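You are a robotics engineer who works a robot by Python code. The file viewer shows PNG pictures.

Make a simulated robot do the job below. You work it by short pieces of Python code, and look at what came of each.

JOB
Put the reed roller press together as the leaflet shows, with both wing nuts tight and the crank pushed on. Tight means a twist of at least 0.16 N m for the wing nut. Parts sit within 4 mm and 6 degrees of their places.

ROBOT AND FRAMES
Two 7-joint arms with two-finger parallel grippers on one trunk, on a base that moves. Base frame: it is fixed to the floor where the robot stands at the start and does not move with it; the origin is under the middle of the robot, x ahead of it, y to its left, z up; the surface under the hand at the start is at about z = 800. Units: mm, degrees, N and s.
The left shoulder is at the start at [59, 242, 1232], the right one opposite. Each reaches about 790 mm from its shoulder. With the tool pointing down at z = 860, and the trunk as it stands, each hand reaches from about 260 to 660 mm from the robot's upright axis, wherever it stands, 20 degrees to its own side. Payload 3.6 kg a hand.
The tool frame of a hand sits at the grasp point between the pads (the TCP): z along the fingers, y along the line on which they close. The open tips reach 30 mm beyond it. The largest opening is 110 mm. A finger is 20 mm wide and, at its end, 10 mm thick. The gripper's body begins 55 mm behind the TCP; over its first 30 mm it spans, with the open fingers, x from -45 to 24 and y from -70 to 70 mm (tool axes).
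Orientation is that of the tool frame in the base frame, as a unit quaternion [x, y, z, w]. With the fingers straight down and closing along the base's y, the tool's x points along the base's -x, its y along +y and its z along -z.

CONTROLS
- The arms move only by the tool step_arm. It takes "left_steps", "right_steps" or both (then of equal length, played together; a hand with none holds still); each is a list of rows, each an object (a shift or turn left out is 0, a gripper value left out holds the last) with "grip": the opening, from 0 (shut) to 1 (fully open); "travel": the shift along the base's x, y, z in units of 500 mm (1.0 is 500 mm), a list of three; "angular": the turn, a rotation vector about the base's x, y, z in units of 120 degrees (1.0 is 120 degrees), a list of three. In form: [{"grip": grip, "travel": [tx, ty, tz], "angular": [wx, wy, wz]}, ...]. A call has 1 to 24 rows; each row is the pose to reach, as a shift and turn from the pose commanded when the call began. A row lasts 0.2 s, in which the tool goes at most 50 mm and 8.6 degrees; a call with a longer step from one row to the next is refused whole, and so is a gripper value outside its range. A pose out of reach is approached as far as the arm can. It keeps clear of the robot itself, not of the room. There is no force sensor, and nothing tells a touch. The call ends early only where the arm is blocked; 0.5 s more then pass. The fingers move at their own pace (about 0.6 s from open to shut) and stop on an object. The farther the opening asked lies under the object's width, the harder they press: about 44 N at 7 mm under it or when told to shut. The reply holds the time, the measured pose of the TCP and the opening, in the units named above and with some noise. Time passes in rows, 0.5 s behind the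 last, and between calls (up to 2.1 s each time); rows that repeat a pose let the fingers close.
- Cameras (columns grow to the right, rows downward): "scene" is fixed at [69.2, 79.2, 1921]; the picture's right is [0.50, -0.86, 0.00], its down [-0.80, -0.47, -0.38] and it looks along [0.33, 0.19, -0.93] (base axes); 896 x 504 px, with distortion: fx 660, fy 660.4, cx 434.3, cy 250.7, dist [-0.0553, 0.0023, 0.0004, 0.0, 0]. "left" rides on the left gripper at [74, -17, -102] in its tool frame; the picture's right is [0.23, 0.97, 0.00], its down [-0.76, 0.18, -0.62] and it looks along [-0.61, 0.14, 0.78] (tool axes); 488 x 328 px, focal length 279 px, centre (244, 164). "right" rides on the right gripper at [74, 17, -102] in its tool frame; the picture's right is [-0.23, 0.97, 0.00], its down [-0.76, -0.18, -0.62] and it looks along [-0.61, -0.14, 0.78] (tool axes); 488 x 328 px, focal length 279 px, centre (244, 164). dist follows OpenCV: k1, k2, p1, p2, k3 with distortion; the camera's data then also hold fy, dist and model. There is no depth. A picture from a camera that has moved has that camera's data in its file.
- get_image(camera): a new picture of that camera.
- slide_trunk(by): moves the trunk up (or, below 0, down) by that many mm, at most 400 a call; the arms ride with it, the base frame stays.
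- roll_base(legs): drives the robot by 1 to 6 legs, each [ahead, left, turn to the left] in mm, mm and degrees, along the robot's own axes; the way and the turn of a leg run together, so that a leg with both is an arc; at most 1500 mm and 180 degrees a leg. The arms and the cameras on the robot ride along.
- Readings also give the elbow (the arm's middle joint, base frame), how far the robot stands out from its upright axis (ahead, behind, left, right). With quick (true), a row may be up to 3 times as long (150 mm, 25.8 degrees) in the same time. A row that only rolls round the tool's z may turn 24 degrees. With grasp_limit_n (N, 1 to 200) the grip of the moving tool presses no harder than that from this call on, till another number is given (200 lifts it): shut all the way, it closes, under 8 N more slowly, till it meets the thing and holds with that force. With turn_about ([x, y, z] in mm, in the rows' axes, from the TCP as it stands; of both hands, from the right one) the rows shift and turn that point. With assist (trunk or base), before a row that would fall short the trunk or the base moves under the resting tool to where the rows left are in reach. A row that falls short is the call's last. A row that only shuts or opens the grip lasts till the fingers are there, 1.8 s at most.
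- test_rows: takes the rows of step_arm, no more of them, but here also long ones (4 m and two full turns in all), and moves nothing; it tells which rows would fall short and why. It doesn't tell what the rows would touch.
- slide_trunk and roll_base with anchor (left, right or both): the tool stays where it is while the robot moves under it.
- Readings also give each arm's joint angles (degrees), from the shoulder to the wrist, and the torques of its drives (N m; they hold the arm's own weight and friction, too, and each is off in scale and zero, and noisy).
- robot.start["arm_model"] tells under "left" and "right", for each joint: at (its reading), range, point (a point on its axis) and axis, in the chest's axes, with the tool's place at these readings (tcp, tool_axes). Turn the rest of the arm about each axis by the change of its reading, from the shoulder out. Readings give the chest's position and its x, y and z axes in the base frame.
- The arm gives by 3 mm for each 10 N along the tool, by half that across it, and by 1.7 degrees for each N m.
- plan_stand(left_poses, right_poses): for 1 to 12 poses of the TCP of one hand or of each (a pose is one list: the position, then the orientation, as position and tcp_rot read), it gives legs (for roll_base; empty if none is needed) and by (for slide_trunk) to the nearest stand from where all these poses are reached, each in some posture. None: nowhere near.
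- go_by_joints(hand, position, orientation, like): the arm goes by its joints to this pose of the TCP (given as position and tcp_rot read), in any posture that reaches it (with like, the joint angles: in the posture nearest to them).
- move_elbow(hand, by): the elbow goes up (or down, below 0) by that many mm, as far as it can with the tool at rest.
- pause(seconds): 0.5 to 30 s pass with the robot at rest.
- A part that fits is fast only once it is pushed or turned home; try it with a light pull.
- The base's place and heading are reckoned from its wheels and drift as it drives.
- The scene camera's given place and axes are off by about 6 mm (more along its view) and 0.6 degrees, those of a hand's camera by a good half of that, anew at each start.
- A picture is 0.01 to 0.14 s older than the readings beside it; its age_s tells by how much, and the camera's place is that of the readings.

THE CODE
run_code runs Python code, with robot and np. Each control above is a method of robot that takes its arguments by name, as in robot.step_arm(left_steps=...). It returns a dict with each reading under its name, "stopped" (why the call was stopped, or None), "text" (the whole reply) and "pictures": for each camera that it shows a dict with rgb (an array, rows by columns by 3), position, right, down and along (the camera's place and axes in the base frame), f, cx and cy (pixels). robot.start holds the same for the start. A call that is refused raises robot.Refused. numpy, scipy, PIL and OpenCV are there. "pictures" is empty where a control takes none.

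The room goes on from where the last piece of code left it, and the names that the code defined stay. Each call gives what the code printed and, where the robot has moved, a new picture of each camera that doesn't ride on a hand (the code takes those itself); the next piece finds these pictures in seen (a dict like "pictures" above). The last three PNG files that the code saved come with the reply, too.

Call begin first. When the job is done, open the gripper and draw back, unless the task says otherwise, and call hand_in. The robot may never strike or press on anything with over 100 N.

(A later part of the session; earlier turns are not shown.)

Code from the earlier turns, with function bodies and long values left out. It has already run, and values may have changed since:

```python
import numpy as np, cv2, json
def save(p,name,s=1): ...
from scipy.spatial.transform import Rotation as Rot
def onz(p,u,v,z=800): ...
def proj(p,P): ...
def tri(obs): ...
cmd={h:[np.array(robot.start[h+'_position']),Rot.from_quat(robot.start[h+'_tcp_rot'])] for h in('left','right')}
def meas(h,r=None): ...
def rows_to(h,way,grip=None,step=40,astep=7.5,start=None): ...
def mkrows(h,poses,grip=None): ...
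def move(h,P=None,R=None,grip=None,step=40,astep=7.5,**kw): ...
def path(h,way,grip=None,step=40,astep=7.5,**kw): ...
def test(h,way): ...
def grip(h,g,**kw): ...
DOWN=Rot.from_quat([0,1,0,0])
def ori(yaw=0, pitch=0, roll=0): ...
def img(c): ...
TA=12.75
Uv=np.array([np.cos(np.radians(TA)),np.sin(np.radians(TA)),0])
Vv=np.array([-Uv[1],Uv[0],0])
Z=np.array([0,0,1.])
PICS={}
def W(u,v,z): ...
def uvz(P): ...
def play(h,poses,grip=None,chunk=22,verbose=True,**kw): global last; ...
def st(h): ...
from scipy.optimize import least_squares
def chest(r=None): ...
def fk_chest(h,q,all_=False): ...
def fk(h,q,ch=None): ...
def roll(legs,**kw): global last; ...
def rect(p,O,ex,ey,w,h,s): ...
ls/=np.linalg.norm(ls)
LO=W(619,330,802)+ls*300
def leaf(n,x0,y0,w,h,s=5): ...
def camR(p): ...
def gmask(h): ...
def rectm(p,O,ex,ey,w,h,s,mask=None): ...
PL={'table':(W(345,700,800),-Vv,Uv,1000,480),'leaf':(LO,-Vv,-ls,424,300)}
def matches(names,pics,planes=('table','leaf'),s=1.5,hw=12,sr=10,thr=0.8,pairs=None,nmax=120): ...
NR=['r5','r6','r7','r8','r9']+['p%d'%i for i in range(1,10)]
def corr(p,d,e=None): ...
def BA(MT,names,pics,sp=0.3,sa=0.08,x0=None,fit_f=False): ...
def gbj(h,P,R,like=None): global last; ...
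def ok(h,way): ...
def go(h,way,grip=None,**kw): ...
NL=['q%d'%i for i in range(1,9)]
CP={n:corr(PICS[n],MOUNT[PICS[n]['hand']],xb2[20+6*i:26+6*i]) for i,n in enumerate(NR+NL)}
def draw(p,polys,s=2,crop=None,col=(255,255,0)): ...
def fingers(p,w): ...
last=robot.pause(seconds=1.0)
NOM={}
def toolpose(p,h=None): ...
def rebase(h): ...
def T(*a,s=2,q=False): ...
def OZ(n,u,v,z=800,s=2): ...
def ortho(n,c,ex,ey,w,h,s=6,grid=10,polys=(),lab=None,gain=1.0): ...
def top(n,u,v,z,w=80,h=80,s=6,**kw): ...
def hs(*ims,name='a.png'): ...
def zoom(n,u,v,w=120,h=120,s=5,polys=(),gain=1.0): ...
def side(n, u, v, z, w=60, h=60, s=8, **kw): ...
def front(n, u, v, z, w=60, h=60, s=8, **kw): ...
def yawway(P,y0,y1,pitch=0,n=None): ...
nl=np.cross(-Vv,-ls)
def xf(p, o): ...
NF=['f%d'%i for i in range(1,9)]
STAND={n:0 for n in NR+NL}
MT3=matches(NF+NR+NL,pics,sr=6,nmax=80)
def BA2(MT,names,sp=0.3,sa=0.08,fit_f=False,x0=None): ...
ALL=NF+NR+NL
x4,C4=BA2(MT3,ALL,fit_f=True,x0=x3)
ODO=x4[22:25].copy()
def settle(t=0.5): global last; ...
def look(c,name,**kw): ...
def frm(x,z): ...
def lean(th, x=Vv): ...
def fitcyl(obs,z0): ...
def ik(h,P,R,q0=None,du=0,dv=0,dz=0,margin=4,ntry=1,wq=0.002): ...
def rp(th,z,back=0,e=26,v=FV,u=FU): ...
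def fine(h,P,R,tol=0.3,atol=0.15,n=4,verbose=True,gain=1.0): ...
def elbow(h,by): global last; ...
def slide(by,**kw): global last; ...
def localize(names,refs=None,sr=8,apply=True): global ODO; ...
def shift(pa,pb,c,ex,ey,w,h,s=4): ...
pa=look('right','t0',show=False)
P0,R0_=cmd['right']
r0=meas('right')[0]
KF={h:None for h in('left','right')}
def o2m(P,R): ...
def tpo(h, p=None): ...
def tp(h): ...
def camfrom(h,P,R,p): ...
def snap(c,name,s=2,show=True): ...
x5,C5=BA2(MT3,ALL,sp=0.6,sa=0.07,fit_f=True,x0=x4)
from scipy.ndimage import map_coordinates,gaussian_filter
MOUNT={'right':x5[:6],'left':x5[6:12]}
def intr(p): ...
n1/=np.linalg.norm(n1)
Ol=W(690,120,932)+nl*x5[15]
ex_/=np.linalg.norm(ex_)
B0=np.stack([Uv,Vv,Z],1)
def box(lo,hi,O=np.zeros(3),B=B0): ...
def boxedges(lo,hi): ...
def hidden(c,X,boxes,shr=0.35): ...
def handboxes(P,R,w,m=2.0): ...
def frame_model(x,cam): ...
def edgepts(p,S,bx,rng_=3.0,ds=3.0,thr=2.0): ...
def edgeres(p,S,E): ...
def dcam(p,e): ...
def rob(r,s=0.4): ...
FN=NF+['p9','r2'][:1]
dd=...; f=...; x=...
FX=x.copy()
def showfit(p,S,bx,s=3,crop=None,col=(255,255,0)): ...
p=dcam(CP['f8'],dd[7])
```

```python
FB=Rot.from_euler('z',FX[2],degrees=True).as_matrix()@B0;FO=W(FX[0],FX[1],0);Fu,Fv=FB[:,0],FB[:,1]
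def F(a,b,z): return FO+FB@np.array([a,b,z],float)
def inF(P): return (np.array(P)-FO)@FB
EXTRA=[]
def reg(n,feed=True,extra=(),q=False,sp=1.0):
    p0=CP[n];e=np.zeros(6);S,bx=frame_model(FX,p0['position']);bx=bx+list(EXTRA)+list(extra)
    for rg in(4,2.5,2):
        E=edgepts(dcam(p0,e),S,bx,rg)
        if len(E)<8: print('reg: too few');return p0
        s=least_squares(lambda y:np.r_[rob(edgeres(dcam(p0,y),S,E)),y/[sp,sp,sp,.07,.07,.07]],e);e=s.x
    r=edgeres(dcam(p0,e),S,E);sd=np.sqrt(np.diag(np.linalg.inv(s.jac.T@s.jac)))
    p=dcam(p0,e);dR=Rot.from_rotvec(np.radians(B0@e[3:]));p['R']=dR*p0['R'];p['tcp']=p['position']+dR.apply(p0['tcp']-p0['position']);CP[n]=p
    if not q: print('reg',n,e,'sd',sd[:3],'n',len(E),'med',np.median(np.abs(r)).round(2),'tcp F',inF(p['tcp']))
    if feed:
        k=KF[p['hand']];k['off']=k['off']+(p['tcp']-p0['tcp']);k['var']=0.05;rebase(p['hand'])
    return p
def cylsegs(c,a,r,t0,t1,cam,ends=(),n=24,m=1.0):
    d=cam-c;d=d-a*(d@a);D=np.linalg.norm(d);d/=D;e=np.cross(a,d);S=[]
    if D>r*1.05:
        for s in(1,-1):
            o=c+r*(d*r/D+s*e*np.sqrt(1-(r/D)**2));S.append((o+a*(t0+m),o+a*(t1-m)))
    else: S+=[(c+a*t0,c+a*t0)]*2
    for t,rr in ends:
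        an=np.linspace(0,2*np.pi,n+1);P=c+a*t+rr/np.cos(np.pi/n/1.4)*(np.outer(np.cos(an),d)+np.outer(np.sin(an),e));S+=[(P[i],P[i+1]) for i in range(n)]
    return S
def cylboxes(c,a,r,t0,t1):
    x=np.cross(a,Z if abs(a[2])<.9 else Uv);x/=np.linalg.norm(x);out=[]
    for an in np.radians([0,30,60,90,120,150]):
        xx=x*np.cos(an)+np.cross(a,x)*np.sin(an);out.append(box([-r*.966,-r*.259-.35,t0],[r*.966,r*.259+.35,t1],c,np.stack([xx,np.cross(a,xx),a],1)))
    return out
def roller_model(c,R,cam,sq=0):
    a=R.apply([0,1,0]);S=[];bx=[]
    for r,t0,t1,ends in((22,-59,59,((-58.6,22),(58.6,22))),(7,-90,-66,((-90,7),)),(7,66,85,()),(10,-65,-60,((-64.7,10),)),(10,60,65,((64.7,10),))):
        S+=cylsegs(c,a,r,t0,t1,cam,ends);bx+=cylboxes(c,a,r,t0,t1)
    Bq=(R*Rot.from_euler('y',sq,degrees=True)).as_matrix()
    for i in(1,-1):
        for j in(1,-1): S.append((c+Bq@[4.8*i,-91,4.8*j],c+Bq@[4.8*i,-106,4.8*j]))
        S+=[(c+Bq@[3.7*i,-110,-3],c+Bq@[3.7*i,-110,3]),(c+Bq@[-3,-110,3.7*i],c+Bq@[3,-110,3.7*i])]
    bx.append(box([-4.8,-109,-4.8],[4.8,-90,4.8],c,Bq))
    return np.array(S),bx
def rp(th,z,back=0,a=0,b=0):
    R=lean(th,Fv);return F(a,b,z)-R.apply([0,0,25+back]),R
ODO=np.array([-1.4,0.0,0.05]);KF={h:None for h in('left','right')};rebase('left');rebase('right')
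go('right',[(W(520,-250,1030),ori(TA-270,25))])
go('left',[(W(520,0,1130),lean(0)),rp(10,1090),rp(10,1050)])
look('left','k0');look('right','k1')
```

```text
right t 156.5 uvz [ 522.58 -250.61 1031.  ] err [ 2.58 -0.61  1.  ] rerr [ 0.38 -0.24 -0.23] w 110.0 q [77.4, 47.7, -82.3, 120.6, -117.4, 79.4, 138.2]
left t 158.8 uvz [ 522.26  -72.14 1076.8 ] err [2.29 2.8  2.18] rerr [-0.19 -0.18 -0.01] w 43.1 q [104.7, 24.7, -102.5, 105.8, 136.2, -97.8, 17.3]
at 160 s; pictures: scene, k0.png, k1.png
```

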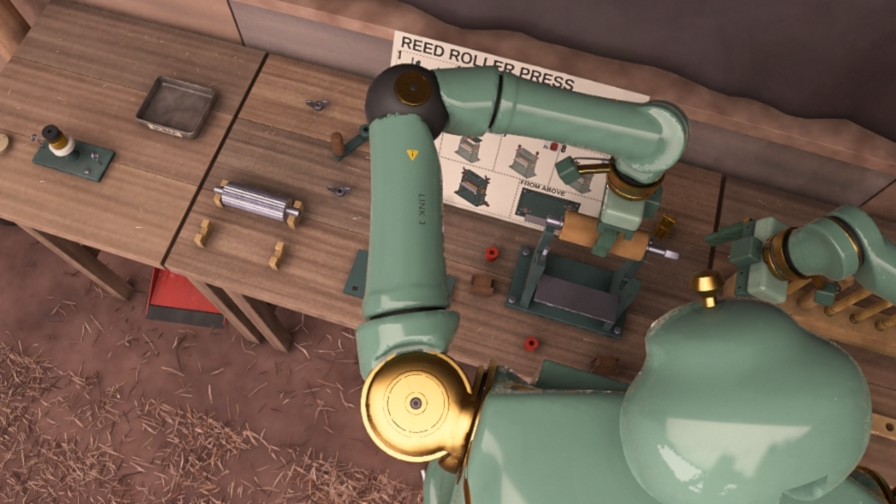

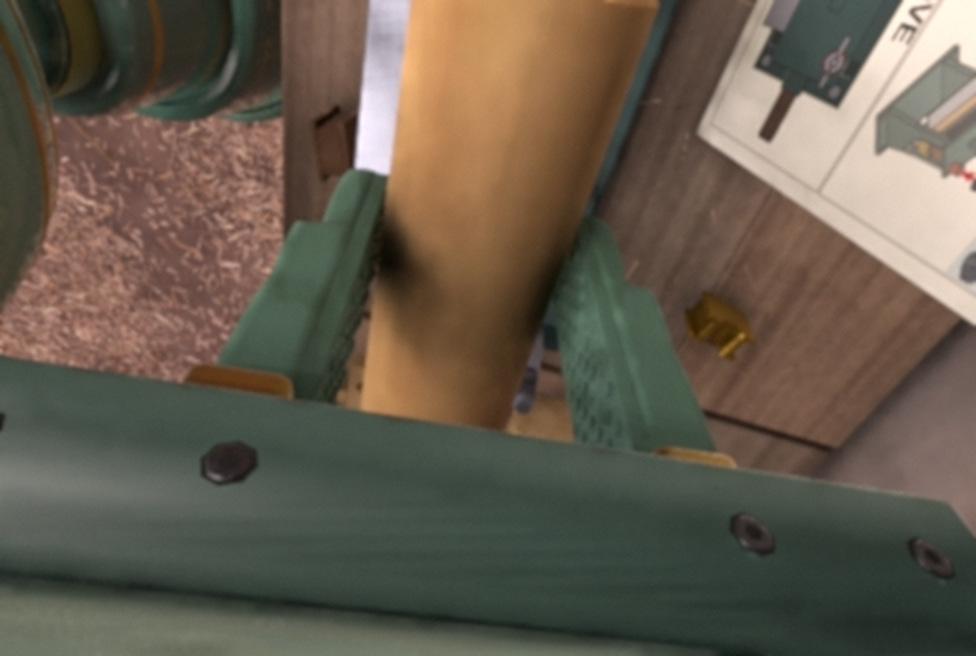

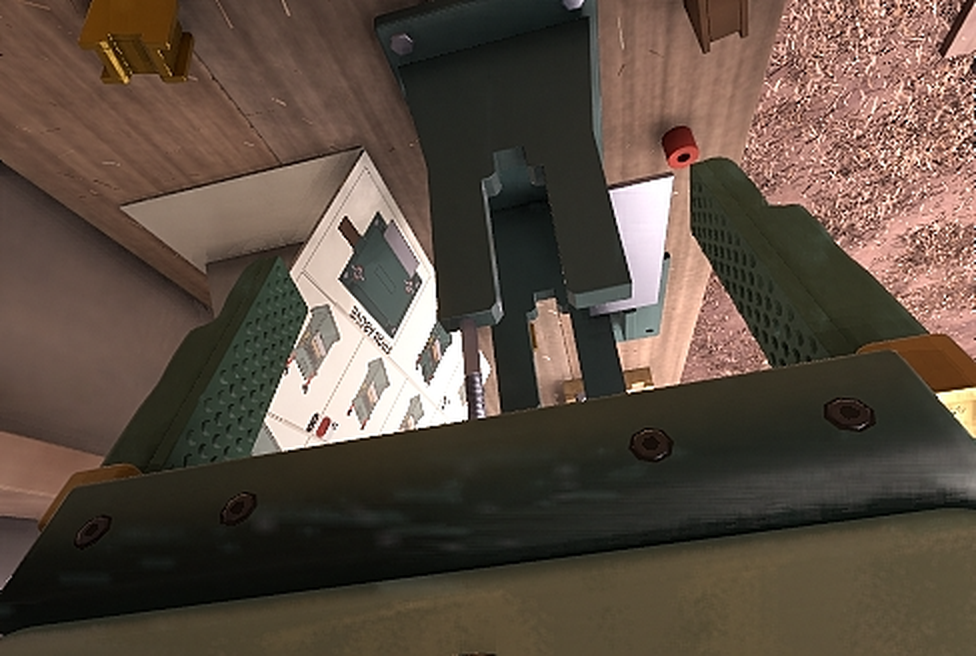

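```python
reg('k1')
fine('left',*rp(12,1030),n=1)
go('left',[rp(15,1000)],step=15)
go('right',[(W(520,-235,1020),ori(TA-270,32))])
look('right','k2');reg('k2',extra=cylboxes(F(0,0,1000),Fv,24,-112,90))
Pl,Rl=tp('left');c=Pl+Rl.apply([0,0,25]);print(inF(c))
def fitobj(names,model,c,R,extra=(),prior=(2,2,2,1,1,1),x0=(),px=(),rgs=(4,2.5,2)):
    y=np.r_[np.zeros(6),x0];pr=np.r_[prior,px];y0=y.copy()
    def m(y,p): return model(c+FB@y[:3],Rot.from_rotvec(np.radians(FB@y[3:6]))*R,p['position'],*y[6:])
    for rg in rgs:
        E=[]
        for n in names:
            S,bx=m(y,CP[n]);E.append(edgepts(CP[n],S,bx+frame_model(FX,CP[n]['position'])[1]+list(EXTRA)+list(extra),rg,ds=2.5))
        def f(y):
            f.r=np.concatenate([edgeres(CP[n],m(y,CP[n])[0],E[i]) for i,n in enumerate(names)]);return np.r_[rob(f.r),(y-y0)/pr]
        s=least_squares(f,y);y=s.x
    f(y);sd=np.sqrt(np.diag(np.linalg.inv(s.jac.T@s.jac)))
    c2=c+FB@y[:3];R2=Rot.from_rotvec(np.radians(FB@y[3:6]))*R
    print('fit',names,'F',inF(c2),'d',y,'sd',sd,'n',len(f.r),'med',np.median(np.abs(f.r)).round(2));fitobj.m=lambda p:m(y,p)
    return c2,R2,y[6:]
RF=Rot.from_matrix(FB)
c2,R2,sq=fitobj(['k2'],roller_model,c,RF,extra=handboxes(Pl,Rl,43),prior=(2,2,2,.5,.01,.5),x0=[-30],px=[20])
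p=CP['k2'];u,v=proj(p,c2-Fv*85)[0].astype(int);cr=(u-60,max(0,v-60),u+60,v+50)
hs(draw(p,[],6,cr),showfit(p,*fitobj.m(p),6,cr))
```

```text
reg k1 [-0.49  0.34  0.58  0.02  0.01  0.  ] sd [0.26 0.42 0.34] n 205 med 0.17 tcp F [   5.83 -175.19 1031.17]
fine left [(22.4, 2.11), (1.87, 0.25)] at [ 520.6   -76.41 1053.31] err [-0.23 -1.47 -1.14] [ 0.24 -0.07 -0.  ]
left t 162.2 uvz [ 523.35  -75.46 1023.3 ] err [ 1.25 -0.52 -0.85] rerr [-0.2  -0.17 -0.03] w 43.1 q [97.2, 22.8, -104.1, 100.1, 133.9, -96.3, 12.9]
right t 163.6 uvz [ 521.74 -234.84 1020.  ] err [1.74 0.16 0.  ] rerr [ 0.17  0.36 -0.23] w 110.0 q [72.5, 47.9, -81.0, 119.4, -114.4, 71.3, 137.9]
reg k2 [ 0.4  -0.28  2.01  0.03 -0.01 -0.02] sd [0.26 0.36 0.3 ] n 158 med 0.15 tcp F [   3.85 -159.69 1020.07]
[ -0.1    0.45 997.51]
fit ['k2'] F [  0.27   0.76 998.83] d [  0.37   0.3    1.32   0.13   0.     0.22 -20.23] sd [0.44 1.36 0.69 0.36 0.01 0.3  2.92] n 64 med 0.53
at 164 s; pictures: scene, k2.png, a.png
```

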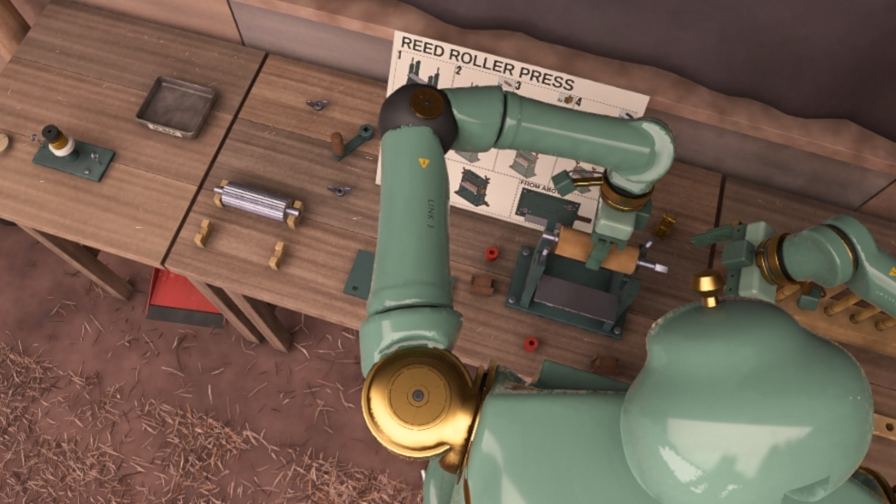

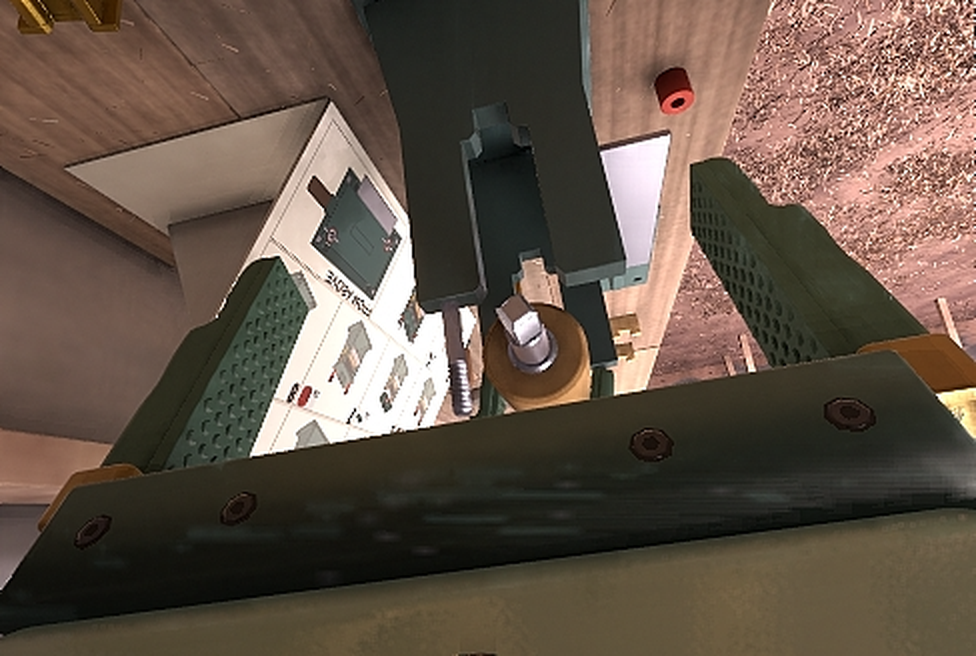

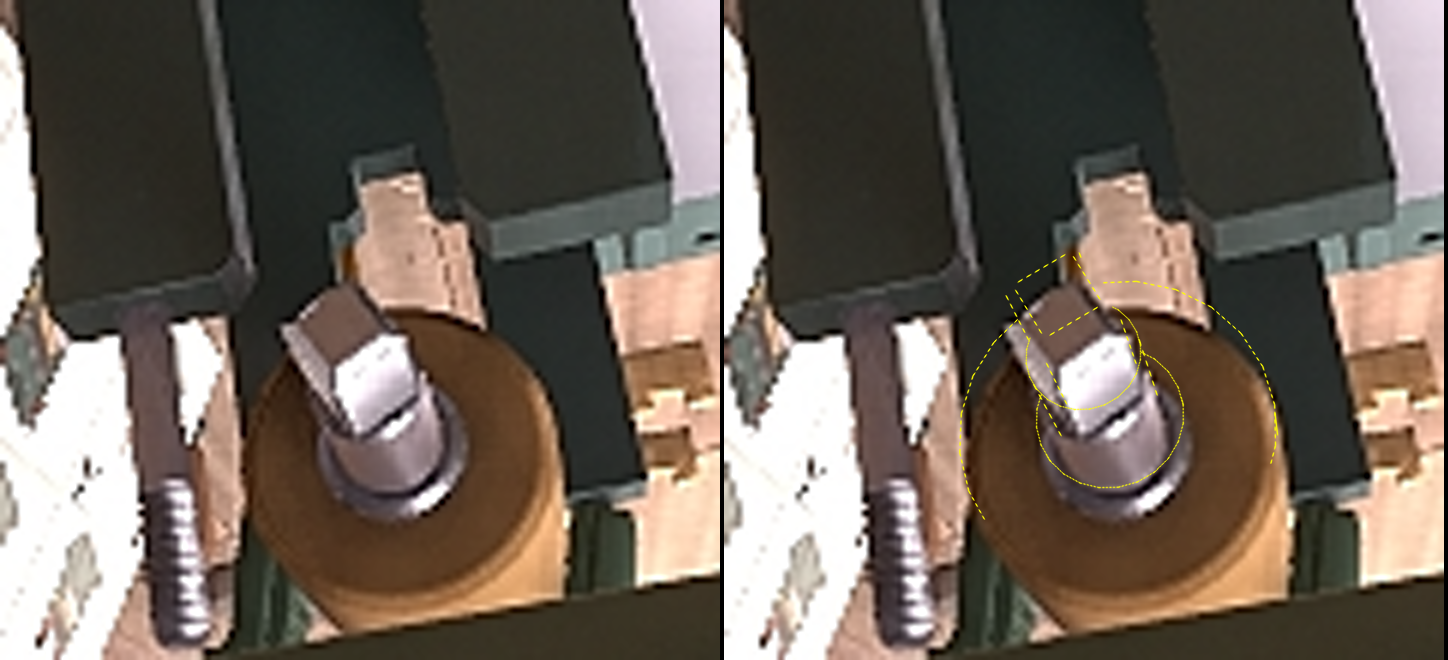

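```python
c2,R2,sq=fitobj(['k2'],roller_model,c+Z*4.5,RF,extra=handboxes(Pl,Rl,43),prior=(2,2,2,.5,.01,.5),x0=[-25],px=[20])
hs(showfit(p,*fitobj.m(p),6,cr))
for h in('left','right'):
    print(h,'kf',inF(tp(h)[0]),'cam',inF(o2m(*toolpose(img(h),h))[0]),'read',inF(o2m(*meas(h))[0]),'fk',inF(o2m(fk(h,last[h+'_joint angles'])[0],DOWN)[0]),KF[h]['off'],KF[h]['var'],KF[h]['key'])
print(last['chest position'],KF['left']['ch'][0],last['trunk travel left (down, up)'])
print('in hand',Rl.inv().apply(c2-Pl))
```

```text
fit ['k2'] F [   0.11   -0.   1003.22] d [  0.21  -0.46   1.21   0.3   -0.     0.27 -30.29] sd [0.31 1.17 0.63 0.28 0.01 0.23 2.58] n 75 med 0.17
left kf [   6.34    0.51 1021.67] cam [   5.75    1.37 1023.63] read [   6.56   -0.34 1023.6 ] fk [   5.48   -1.38 1023.14] [-0.16  0.7   1.01] 0.09072345652697439 (-385.0, 378.0)
right kf [   3.85 -159.68 1020.07] cam [   4.02 -160.18 1019.85] read [   5.22 -159.59 1019.6 ] fk [   3.14 -161.5  1019.75] [-0.27  0.6   2.77] 0.054000000000000006 (-385.0, 378.0)
[190.4, -107.4, 1271.2] [ 191.3 -105.9 1269.2] [-385.0, 378.0]
in hand [-0.47 -1.26 19.43]
at 164 s; pictures: a.png
```

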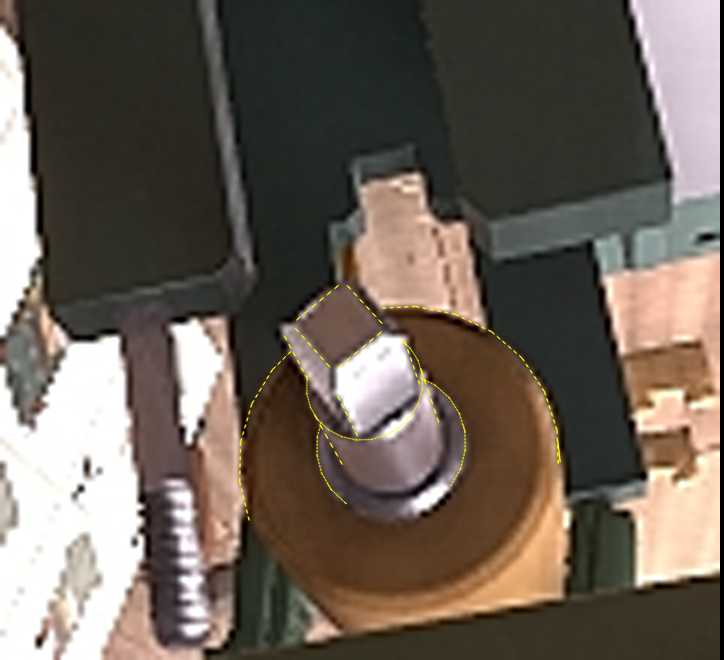

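```python
def tpo(h,p=None):
    p=p or img(h);Pc,Rc=toolpose(p,h);Pr,Rr=meas(h);q=last[h+'_joint angles'];k=KF[h]
    base=np.array(last['robot x, y, heading']);ch=chest()
    if k is None or np.abs(base-k['base']).max()>2:
        k=KF[h]={'ch':ch,'base':base,'off':np.zeros(3),'var':100.,'P':None,'zc':None,'zr':None}
    if np.linalg.norm(ch[0]-k['ch'][0])>0.45: k['var']+=1.0
    k['ch']=ch
    P,Rt,_,_=fk(h,q,ch);Rf=Rot.from_matrix(Rt)
    if k['P'] is not None:
        k['var']+=(0.006*np.linalg.norm(P-k['P']))**2+(0.015*np.abs(np.array(q)-k['q']).max())**2+0.004
    k['P'],k['q']=P,np.array(q)
    for nm,zz in(('zc',Pc-P),('zr',Pr-P)):
        if k[nm] is None or np.linalg.norm(zz-k[nm])>0.45:
            g=k['var']/(k['var']+0.5);k['off']=k['off']+g*(zz-k['off']);k['var']*=1-g
        k[nm]=zz
    return P+k['off'],Rot.concatenate([Rc,Rr,Rf]).mean()
KF={h:None for h in('left','right')};rebase('left');rebase('right')
for n in('o5','o6','o7','k0'):
    p=CP[n];cc=p['tcp']+p['R'].apply([0,0,24]);Rr_=p['R']*Rot.from_euler('z',-90,degrees=True)
    c3,R3,_=fitobj([n],lambda c,R,cam:(np.array(cylsegs(c,R.apply([0,1,0]),22,-59,59,cam,((58.6,22),))),cylboxes(c,R.apply([0,1,0]),22,-59,59)),cc,Rr_,prior=(4,4,4,1,1,1))
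    print(n,'in hand',p['R'].inv().apply(c3-p['tcp']),p['R'].inv().apply(R3.apply([0,1,0])),'uvz',uvz(c3))
go('left',[rp(20,975)],step=15)
look('right','k3',show=False);reg('k3',extra=cylboxes(F(0,0,978),Fv,26,-112,90))
Pl,Rl=tp('left');c=Pl+Rl.apply([0,0,22])
c2,R2,sq=fitobj(['k3'],roller_model,c,RF,extra=handboxes(Pl,Rl,43),prior=(2,2,2,.5,.01,.5),x0=[-25],px=[20]);print('in hand',Rl.inv().apply(c2-Pl))
p=CP['k3'];u,v=proj(p,c2-Fv*60)[0].astype(int);cr=(u-70,max(0,v-60),u+70,v+50)
hs(draw(p,[Pl+Rl.apply([[-10,s*21.5,0],[-10,s*21.5,30],[-10,s*31.5,30],[-10,s*31.5,0]]) for s in(1,-1)],6,cr))
```

```text
fit ['o5'] F [-94.83 590.47 828.49] d [ 0.88  0.   -0.15 -0.07  0.   -0.06] sd [0.24 4.   0.32 0.76 1.   0.52] n 59 med 0.23
o5 in hand [-0.    0.6  24.66] [1. 0. 0.] uvz [423.47 515.95 828.49]
fit ['o6'] F [-95.76 588.78 831.71] d [-1.23 -0.01  1.73  0.02 -0.    0.01] sd [0.18 4.   0.18 0.27 1.   0.29] n 88 med 0.18
o6 in hand [-0.    0.12 21.88] [ 1.  0. -0.] uvz [422.53 514.26 831.71]
fit ['o7'] F [-97.87 589.64 907.25] d [-0.99 -0.    1.25 -0.18  0.   -0.09] sd [0.18 4.   0.17 0.27 1.   0.28] n 89 med 0.2
o7 in hand [ 0.01 -0.   22.41] [ 1. -0.  0.] uvz [420.43 515.14 907.25]
fit ['k0'] F [   0.69    2.33 1054.39] d [ 0.24 -0.    1.31  0.34 -0.   -0.21] sd [0.06 4.   0.26 0.4  1.   0.09] n 88 med 0.23
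k0 in hand [-0.01  0.01 22.66] [ 1.    0.   -0.01] uvz [ 516.33  -72.62 1054.39]
left t 165.0 uvz [525.02 -73.07 998.2 ] err [ 0.84  1.87 -0.29] rerr [-0.18  0.19 -0.1 ] w 43.1 q [92.9, 21.1, -104.7, 93.6, 136.6, -97.6, 8.2]
reg k3 [-1.01  0.05  0.43  0.01  0.02  0.  ] sd [0.26 0.37 0.31] n 128 med 0.14 tcp F [   4.36 -159.54 1020.83]
fit ['k3'] F [ -0.06   0.81 978.12] d [ -0.98   0.54  -0.1    0.03  -0.     0.37 -25.73] sd [0.23 0.87 0.41 0.28 0.01 0.18 2.18] n 101 med 0.17
in hand [ 0.55 -0.89 22.43]
at 166 s; pictures: scene, a.png
```

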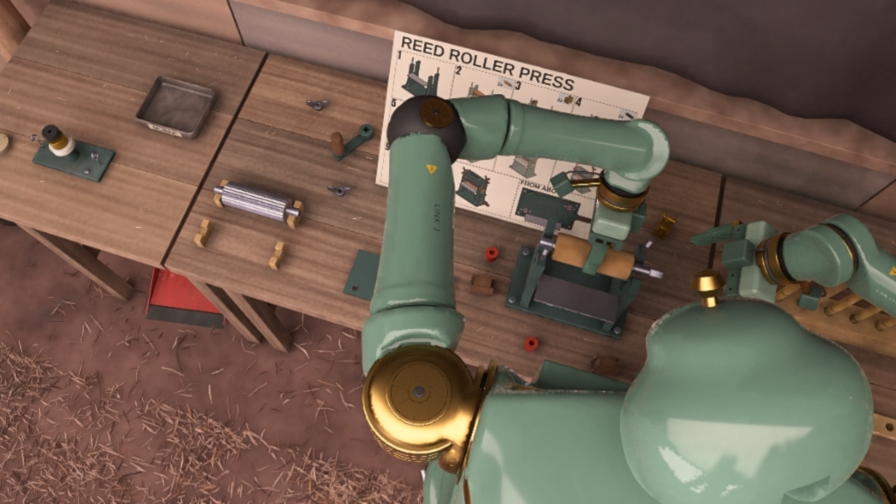

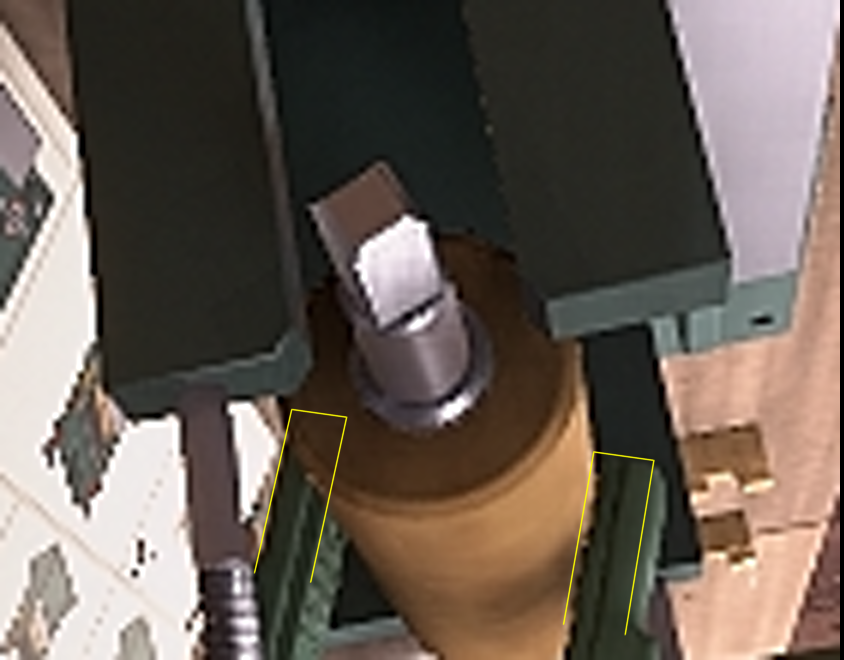

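```python
go('right',[(W(515,-235,1060),ori(TA-270,10)),(W(515,-185,1055),ori(TA-270,0))])
look('right','k4',show=False);reg('k4',extra=cylboxes(F(0,0,978),Fv,24,-65,90)+cylboxes(F(0,0,978),Fv,9,-112,90)+handboxes(Pl,Rl,43))
c2,R2,sq=fitobj(['k3','k4'],roller_model,c2,R2,extra=handboxes(Pl,Rl,43),prior=(2,2,2,.5,.01,.5),x0=[-25],px=[20]);print('in hand',Rl.inv().apply(c2-Pl),inF(tp('left')[0]-Pl+FO))
p=CP['k4'];u,v=proj(p,c2-Fv*75)[0].astype(int);cr=(u-70,max(0,v-60),u+70,v+60)
hs(draw(p,[],5,cr),showfit(p,*fitobj.m(p),5,cr))
```

```text
right t 167.1 uvz [ 515.02 -186.15 1052.4 ] err [ 0.02 -1.15 -2.6 ] rerr [ 0.07 -0.09 -0.09] w 110.0 q [93.9, 21.4, -94.1, 110.7, -125.1, 104.2, 146.9]
reg k4 [ 0.1  -0.55  0.45 -0.01 -0.02  0.01] sd [0.27 0.31 0.39] n 104 med 0.13 tcp F [  -0.93 -110.9  1053.12]
fit ['k3', 'k4'] F [  0.01   0.51 978.1 ] d [  0.06  -0.3   -0.01  -0.1   -0.    -0.   -24.34] sd [0.17 0.2  0.33 0.24 0.01 0.13 1.46] n 234 med 0.2
in hand [ 0.25 -0.82 22.42] [ 0.07 -0.02 -0.14]
at 168 s; pictures: scene, a.png
```

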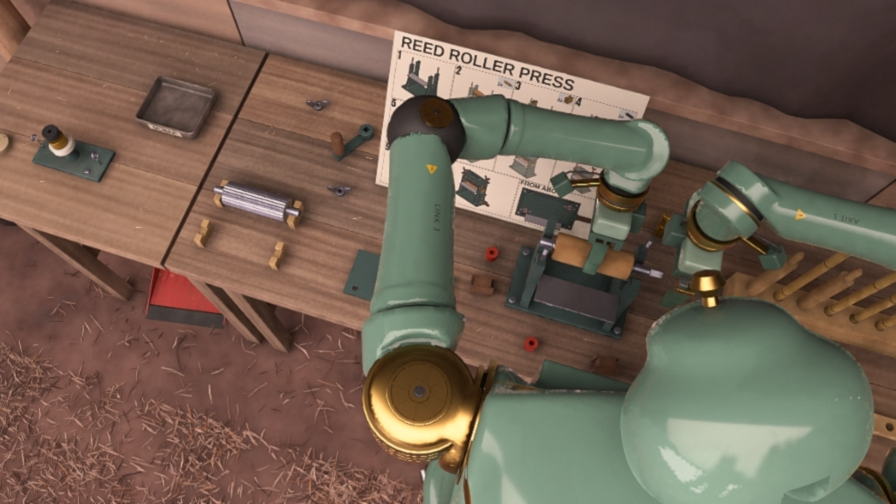

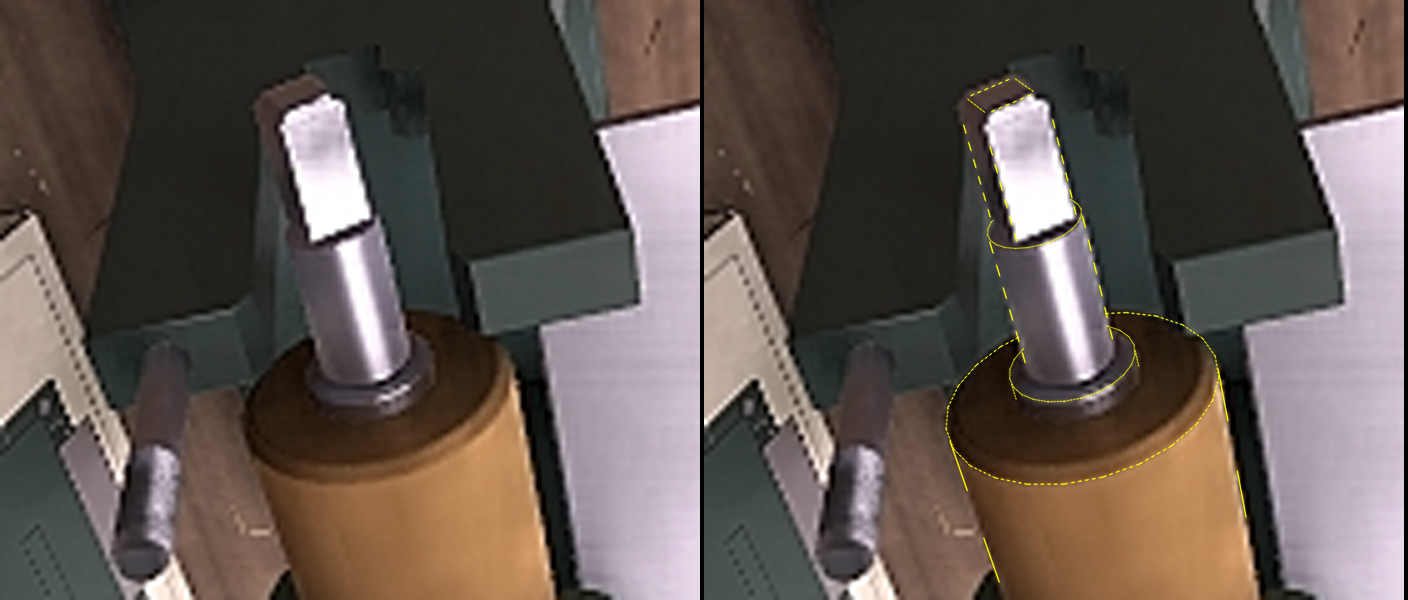

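```python
def rp(th,z,back=0,a=0,b=0):
    R=lean(th,Fv);return F(a,b,z)-R.apply([0.25,0,22.4+back]),R
rebase('left')
test('left',[rp(30,950),rp(40,935),rp(46,922),rp(46,900),rp(46,900,15),rp(36,915,15),rp(20,960)])
go('left',[rp(30,950),rp(38,938)],step=8,astep=4)
def chk(n,sq0,show=True):
    global c2
    Pl,Rl=tp('left');c=Pl+Rl.apply([0.25,0,22.4])
    look('right',n,show=False);reg(n,extra=cylboxes(c,Fv,24,-65,90)+cylboxes(c,Fv,9,-112,90)+handboxes(Pl,Rl,43),q=True)
    c2,R2,sq=fitobj([n],roller_model,c,RF,extra=handboxes(Pl,Rl,43),prior=(1,1,.5,.3,.01,.3),x0=[sq0],px=[5]);print('pred',inF(c))
    p=CP[n];u,v=proj(p,c2-Fv*65)[0].astype(int);cr=(u-70,max(0,v-50),u+70,v+70)
    if show: hs(draw(p,[],5,cr))
chk('k5',-7)
```

```text
every row is in reach
left t 169.4 uvz [530.04 -75.34 955.1 ] err [ 0.62 -0.14 -0.55] rerr [-0.14 -0.04 -0.14] w 43.1 q [84.9, 13.2, -106.6, 70.8, 154.5, -110.4, -1.0]
fit ['k5'] F [ -0.82   0.39 937.49] d [-0.53  0.19  0.16 -0.13  0.    0.04 -6.49] sd [0.17 0.31 0.43 0.26 0.01 0.13 1.55] n 112 med 0.12
pred [ -0.29   0.2  937.33]
at 170 s; pictures: scene, a.png
```

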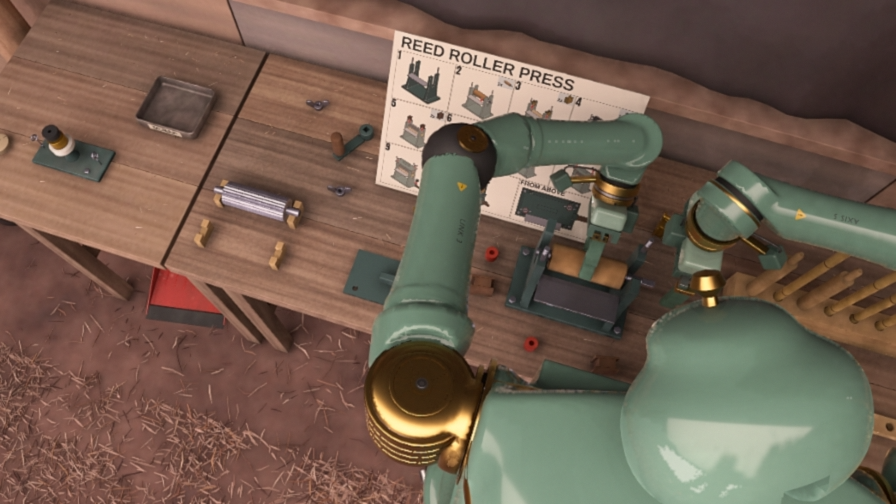

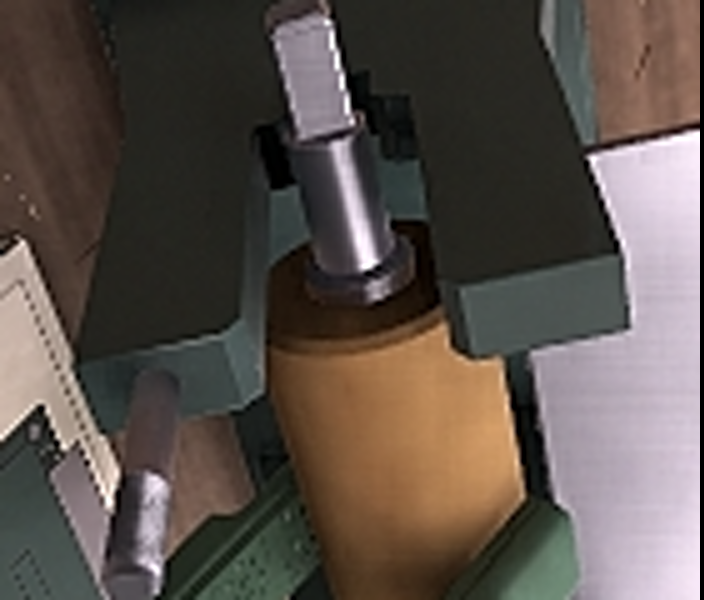

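```python
rebase('left')
go('left',[rp(45.5,926,a=0.5,b=-0.2),rp(45.5,917,a=0.5,b=-0.2)],step=4,astep=2.5)
chk('k6',0.5)
```

```text
left t 171.8 uvz [531.04 -74.54 932.7 ] err [-1.06  0.86 -0.  ] rerr [0.03 0.2  0.1 ] w 43.1 q [77.0, 8.6, -100.7, 56.8, 160.1, -124.6, 1.3]
fit ['k6'] F [ -0.75   0.19 917.33] d [ 0.5  -0.56 -0.13 -0.01 -0.    0.38 -1.88] sd [0.17 0.33 0.45 0.27 0.01 0.13 1.85] n 112 med 0.19
pred [ -1.24   0.76 917.46]
at 172 s; pictures: scene, a.png
```

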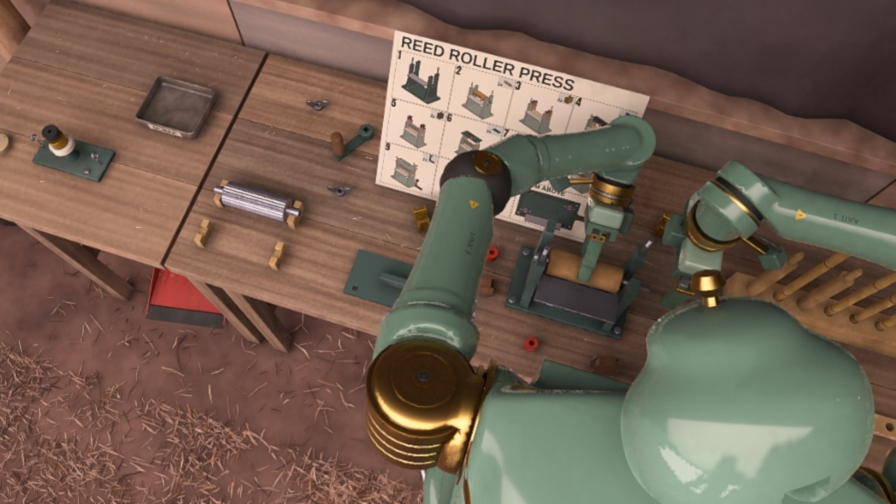

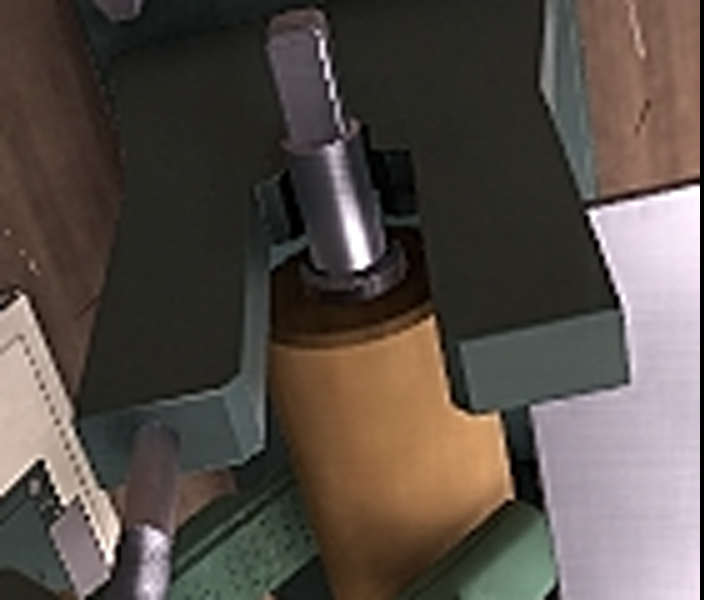

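```python
def nudge(h,d,step=3,R=None,**kw):
    P,R0=cmd[h];return path(h,[(P+FB@np.array(d,float),R)],step=step,**kw)
nudge('left',[1.0,-0.2,-9])
chk('k7',-1,show=False);print(last['left_joint torques'])
nudge('left',[0,0,-7.5])
chk('k8',-1);print(last['left_joint torques'])
```

```text
left t 173.3 uvz [534.23 -75.87 924.1 ] err [ 1.12 -0.27  0.4 ] rerr [0.03 0.2  0.1 ] w 43.1 q [75.9, 7.5, -100.6, 54.2, 159.2, -124.7, 0.0]
fit ['k7'] F [  0.41  -0.16 908.02] d [-0.34 -0.14  0.01  0.02 -0.    0.38 -2.27] sd [0.17 0.32 0.45 0.28 0.01 0.12 1.93] n 103 med 0.18
pred [  0.75  -0.02 908.01]
[17.89, -0.31, 5.8, 0.43, 0.93, 0.21, 0.03]
left t 174.7 uvz [533.35 -75.67 916.3 ] err [ 0.25 -0.08  0.1 ] rerr [ 0.02  0.31 -0.15] w 43.1 q [75.0, 6.9, -100.5, 52.7, 158.5, -124.7, -1.0]
fit ['k8'] F [  0.32   0.07 900.87] d [ 0.1   0.21 -0.01  0.01 -0.    0.24 -2.15] sd [0.16 0.32 0.46 0.28 0.01 0.12 1.89] n 93 med 0.16
pred [  0.22  -0.13 900.88]
[18.32, 0.11, 5.57, -0.05, 0.68, 0.14, 0.12]
at 175 s; pictures: scene, a.png
```

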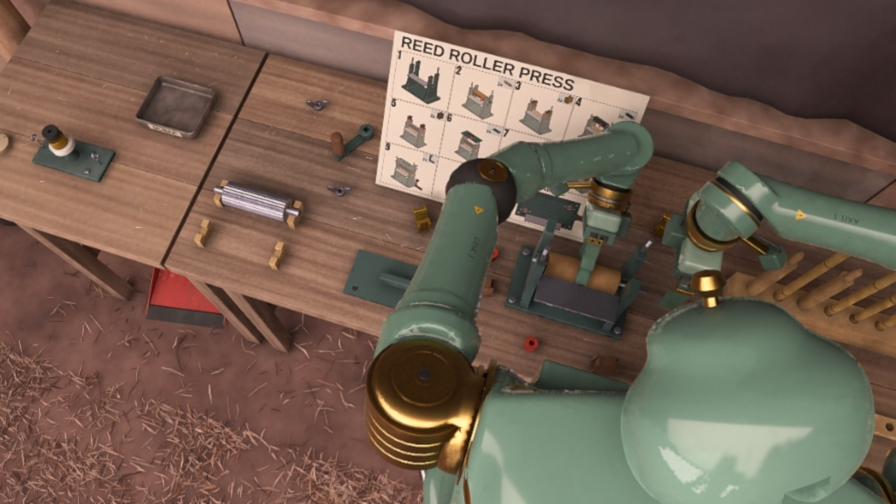

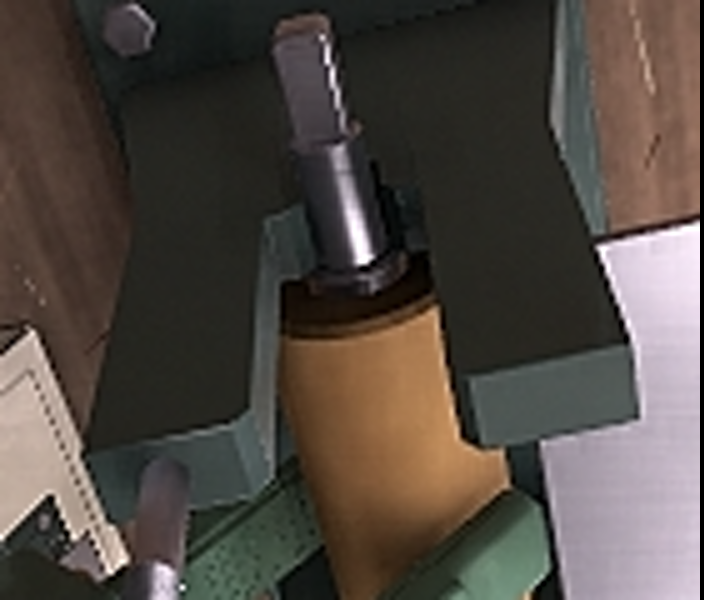

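```python
nudge('left',[0,0,-0.6])
grip('left',48/110)
P,R=cmd['left']
go('left',[(P-R.apply([0,0,10]),R)],step=4)
chk_=None
rebase('left')
go('left',[rp(38,900.5,20),rp(25,900.5,50),rp(15,900.5,100),rp(5,900.5,170)],step=12,astep=4)
look('right','k9',show=False);reg('k9',extra=cylboxes(F(0,0,900.5),Fv,24,-65,90)+cylboxes(F(0,0,900.5),Fv,9,-112,90)+handboxes(*tp('left'),48))
c2,R2,sq=fitobj(['k9'],roller_model,F(0,0,900.5),RF,prior=(1,1,1,.3,.01,.3),x0=[0],px=[8])
save(CP['k9'],'a.png',2)
```

```text
left t 175.6 uvz [533.89 -75.08 916.  ] err [0.79 0.52 0.4 ] rerr [0.   0.24 0.03] w 43.1 q [74.9, 6.8, -100.5, 52.5, 158.4, -124.7, -1.2]
left t 176.5 uvz [534.89 -76.13 915.2 ] err [ 1.79 -0.53 -0.4 ] rerr [ 0.09  0.3  -0.  ] w 48.1 q [74.9, 6.6, -100.5, 52.0, 158.5, -124.9, -1.3]
left t 177.3 uvz [541.27 -76.03 921.3 ] err [ 1.03 -0.43 -1.31] rerr [ 0.09  0.3  -0.  ] w 47.9 q [75.7, 5.9, -100.5, 50.2, 160.1, -126.7, -1.1]
left t 181.3 uvz [ 533.92  -74.06 1091.2 ] err [ 1.52  1.13 -0.97] rerr [ 0.08 -0.11  0.19] w 47.9 q [98.9, 25.3, -92.9, 106.3, 132.6, -107.8, 25.0]
reg k9 [ 0.07  0.06 -0.02 -0.   -0.02  0.01] sd [0.27 0.31 0.39] n 112 med 0.12 tcp F [  -1.2  -110.86 1053.2 ]
fit ['k9'] F [  0.47  -0.23 900.72] d [ 0.47 -0.23  0.22  0.07 -0.    0.1  -2.53] sd [0.12 0.4  0.71 0.28 0.01 0.09 1.89] n 110 med 0.12
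at 182 s; pictures: scene, a.png
```

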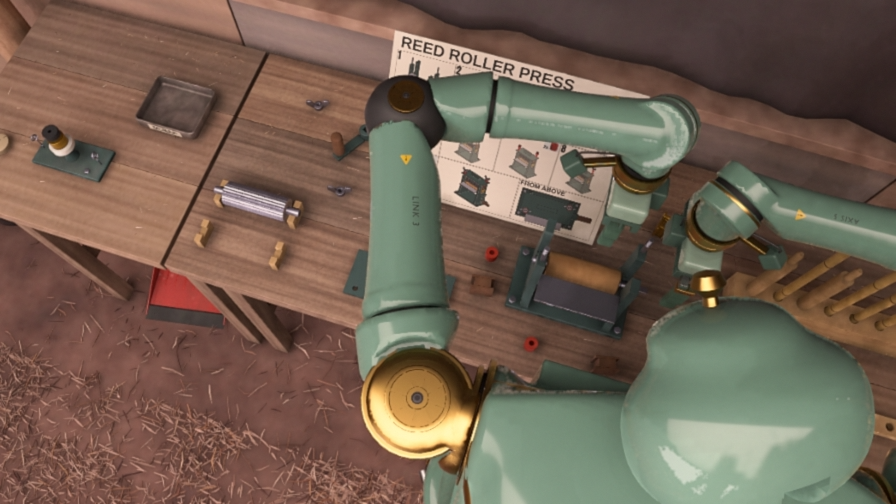

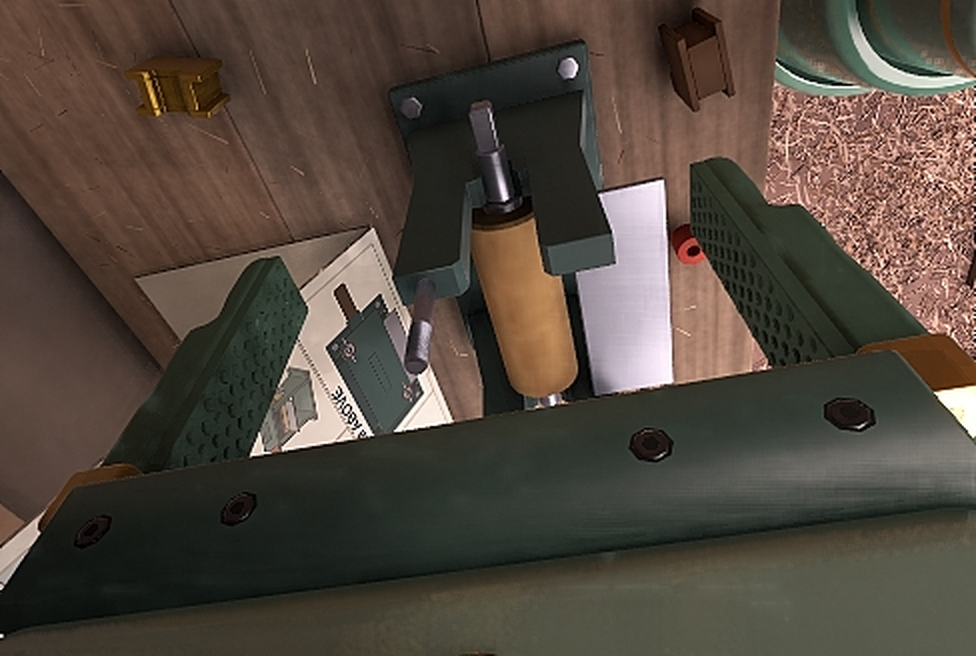

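```python
EXTRA=cylboxes(F(0,0,900.6),Fv,22.5,-60,60)+cylboxes(F(0,0,900.6),Fv,7.5,-110,85)+cylboxes(F(0,0,900.6),Fv,10.5,-65,65)
go('left',[(W(520,180,1120),lean(0))])
hs(zoom('p1',254,130,90,100,7,gain=1.6),zoom('p2',297,120,90,80,7,gain=1.6))
T('p1',527,337,'p2',657,288);T('p1',575,305,'p2',661,232);T('p1',442,268,'p2',533,294);T('p1',484,231,'p2',528,240);T('p1',488,181,'p2',524,186)
```

```text
left t 183.8 uvz [ 523.57  178.35 1118.  ] err [ 3.57 -1.65 -2.  ] rerr [ 0.25  0.05 -0.09] w 47.9 q [99.8, 69.5, -88.9, 119.3, 133.0, -115.9, -1.5]
zoom p1 origin 209 80 scale 7
zoom p2 origin 252 80 scale 7
uvz [587.85 218.36 840.12] [0.55, 0.55]
uvz [574.88 236.23 844.01] [0.2, 0.2]
uvz [554.7  197.92 838.76] [0.19, 0.19]
uvz [544.31 214.19 838.98] [0.56, 0.56]
uvz [544.21 215.65 804.26] [0.67, 0.67]
at 184 s; pictures: scene, a.png
```

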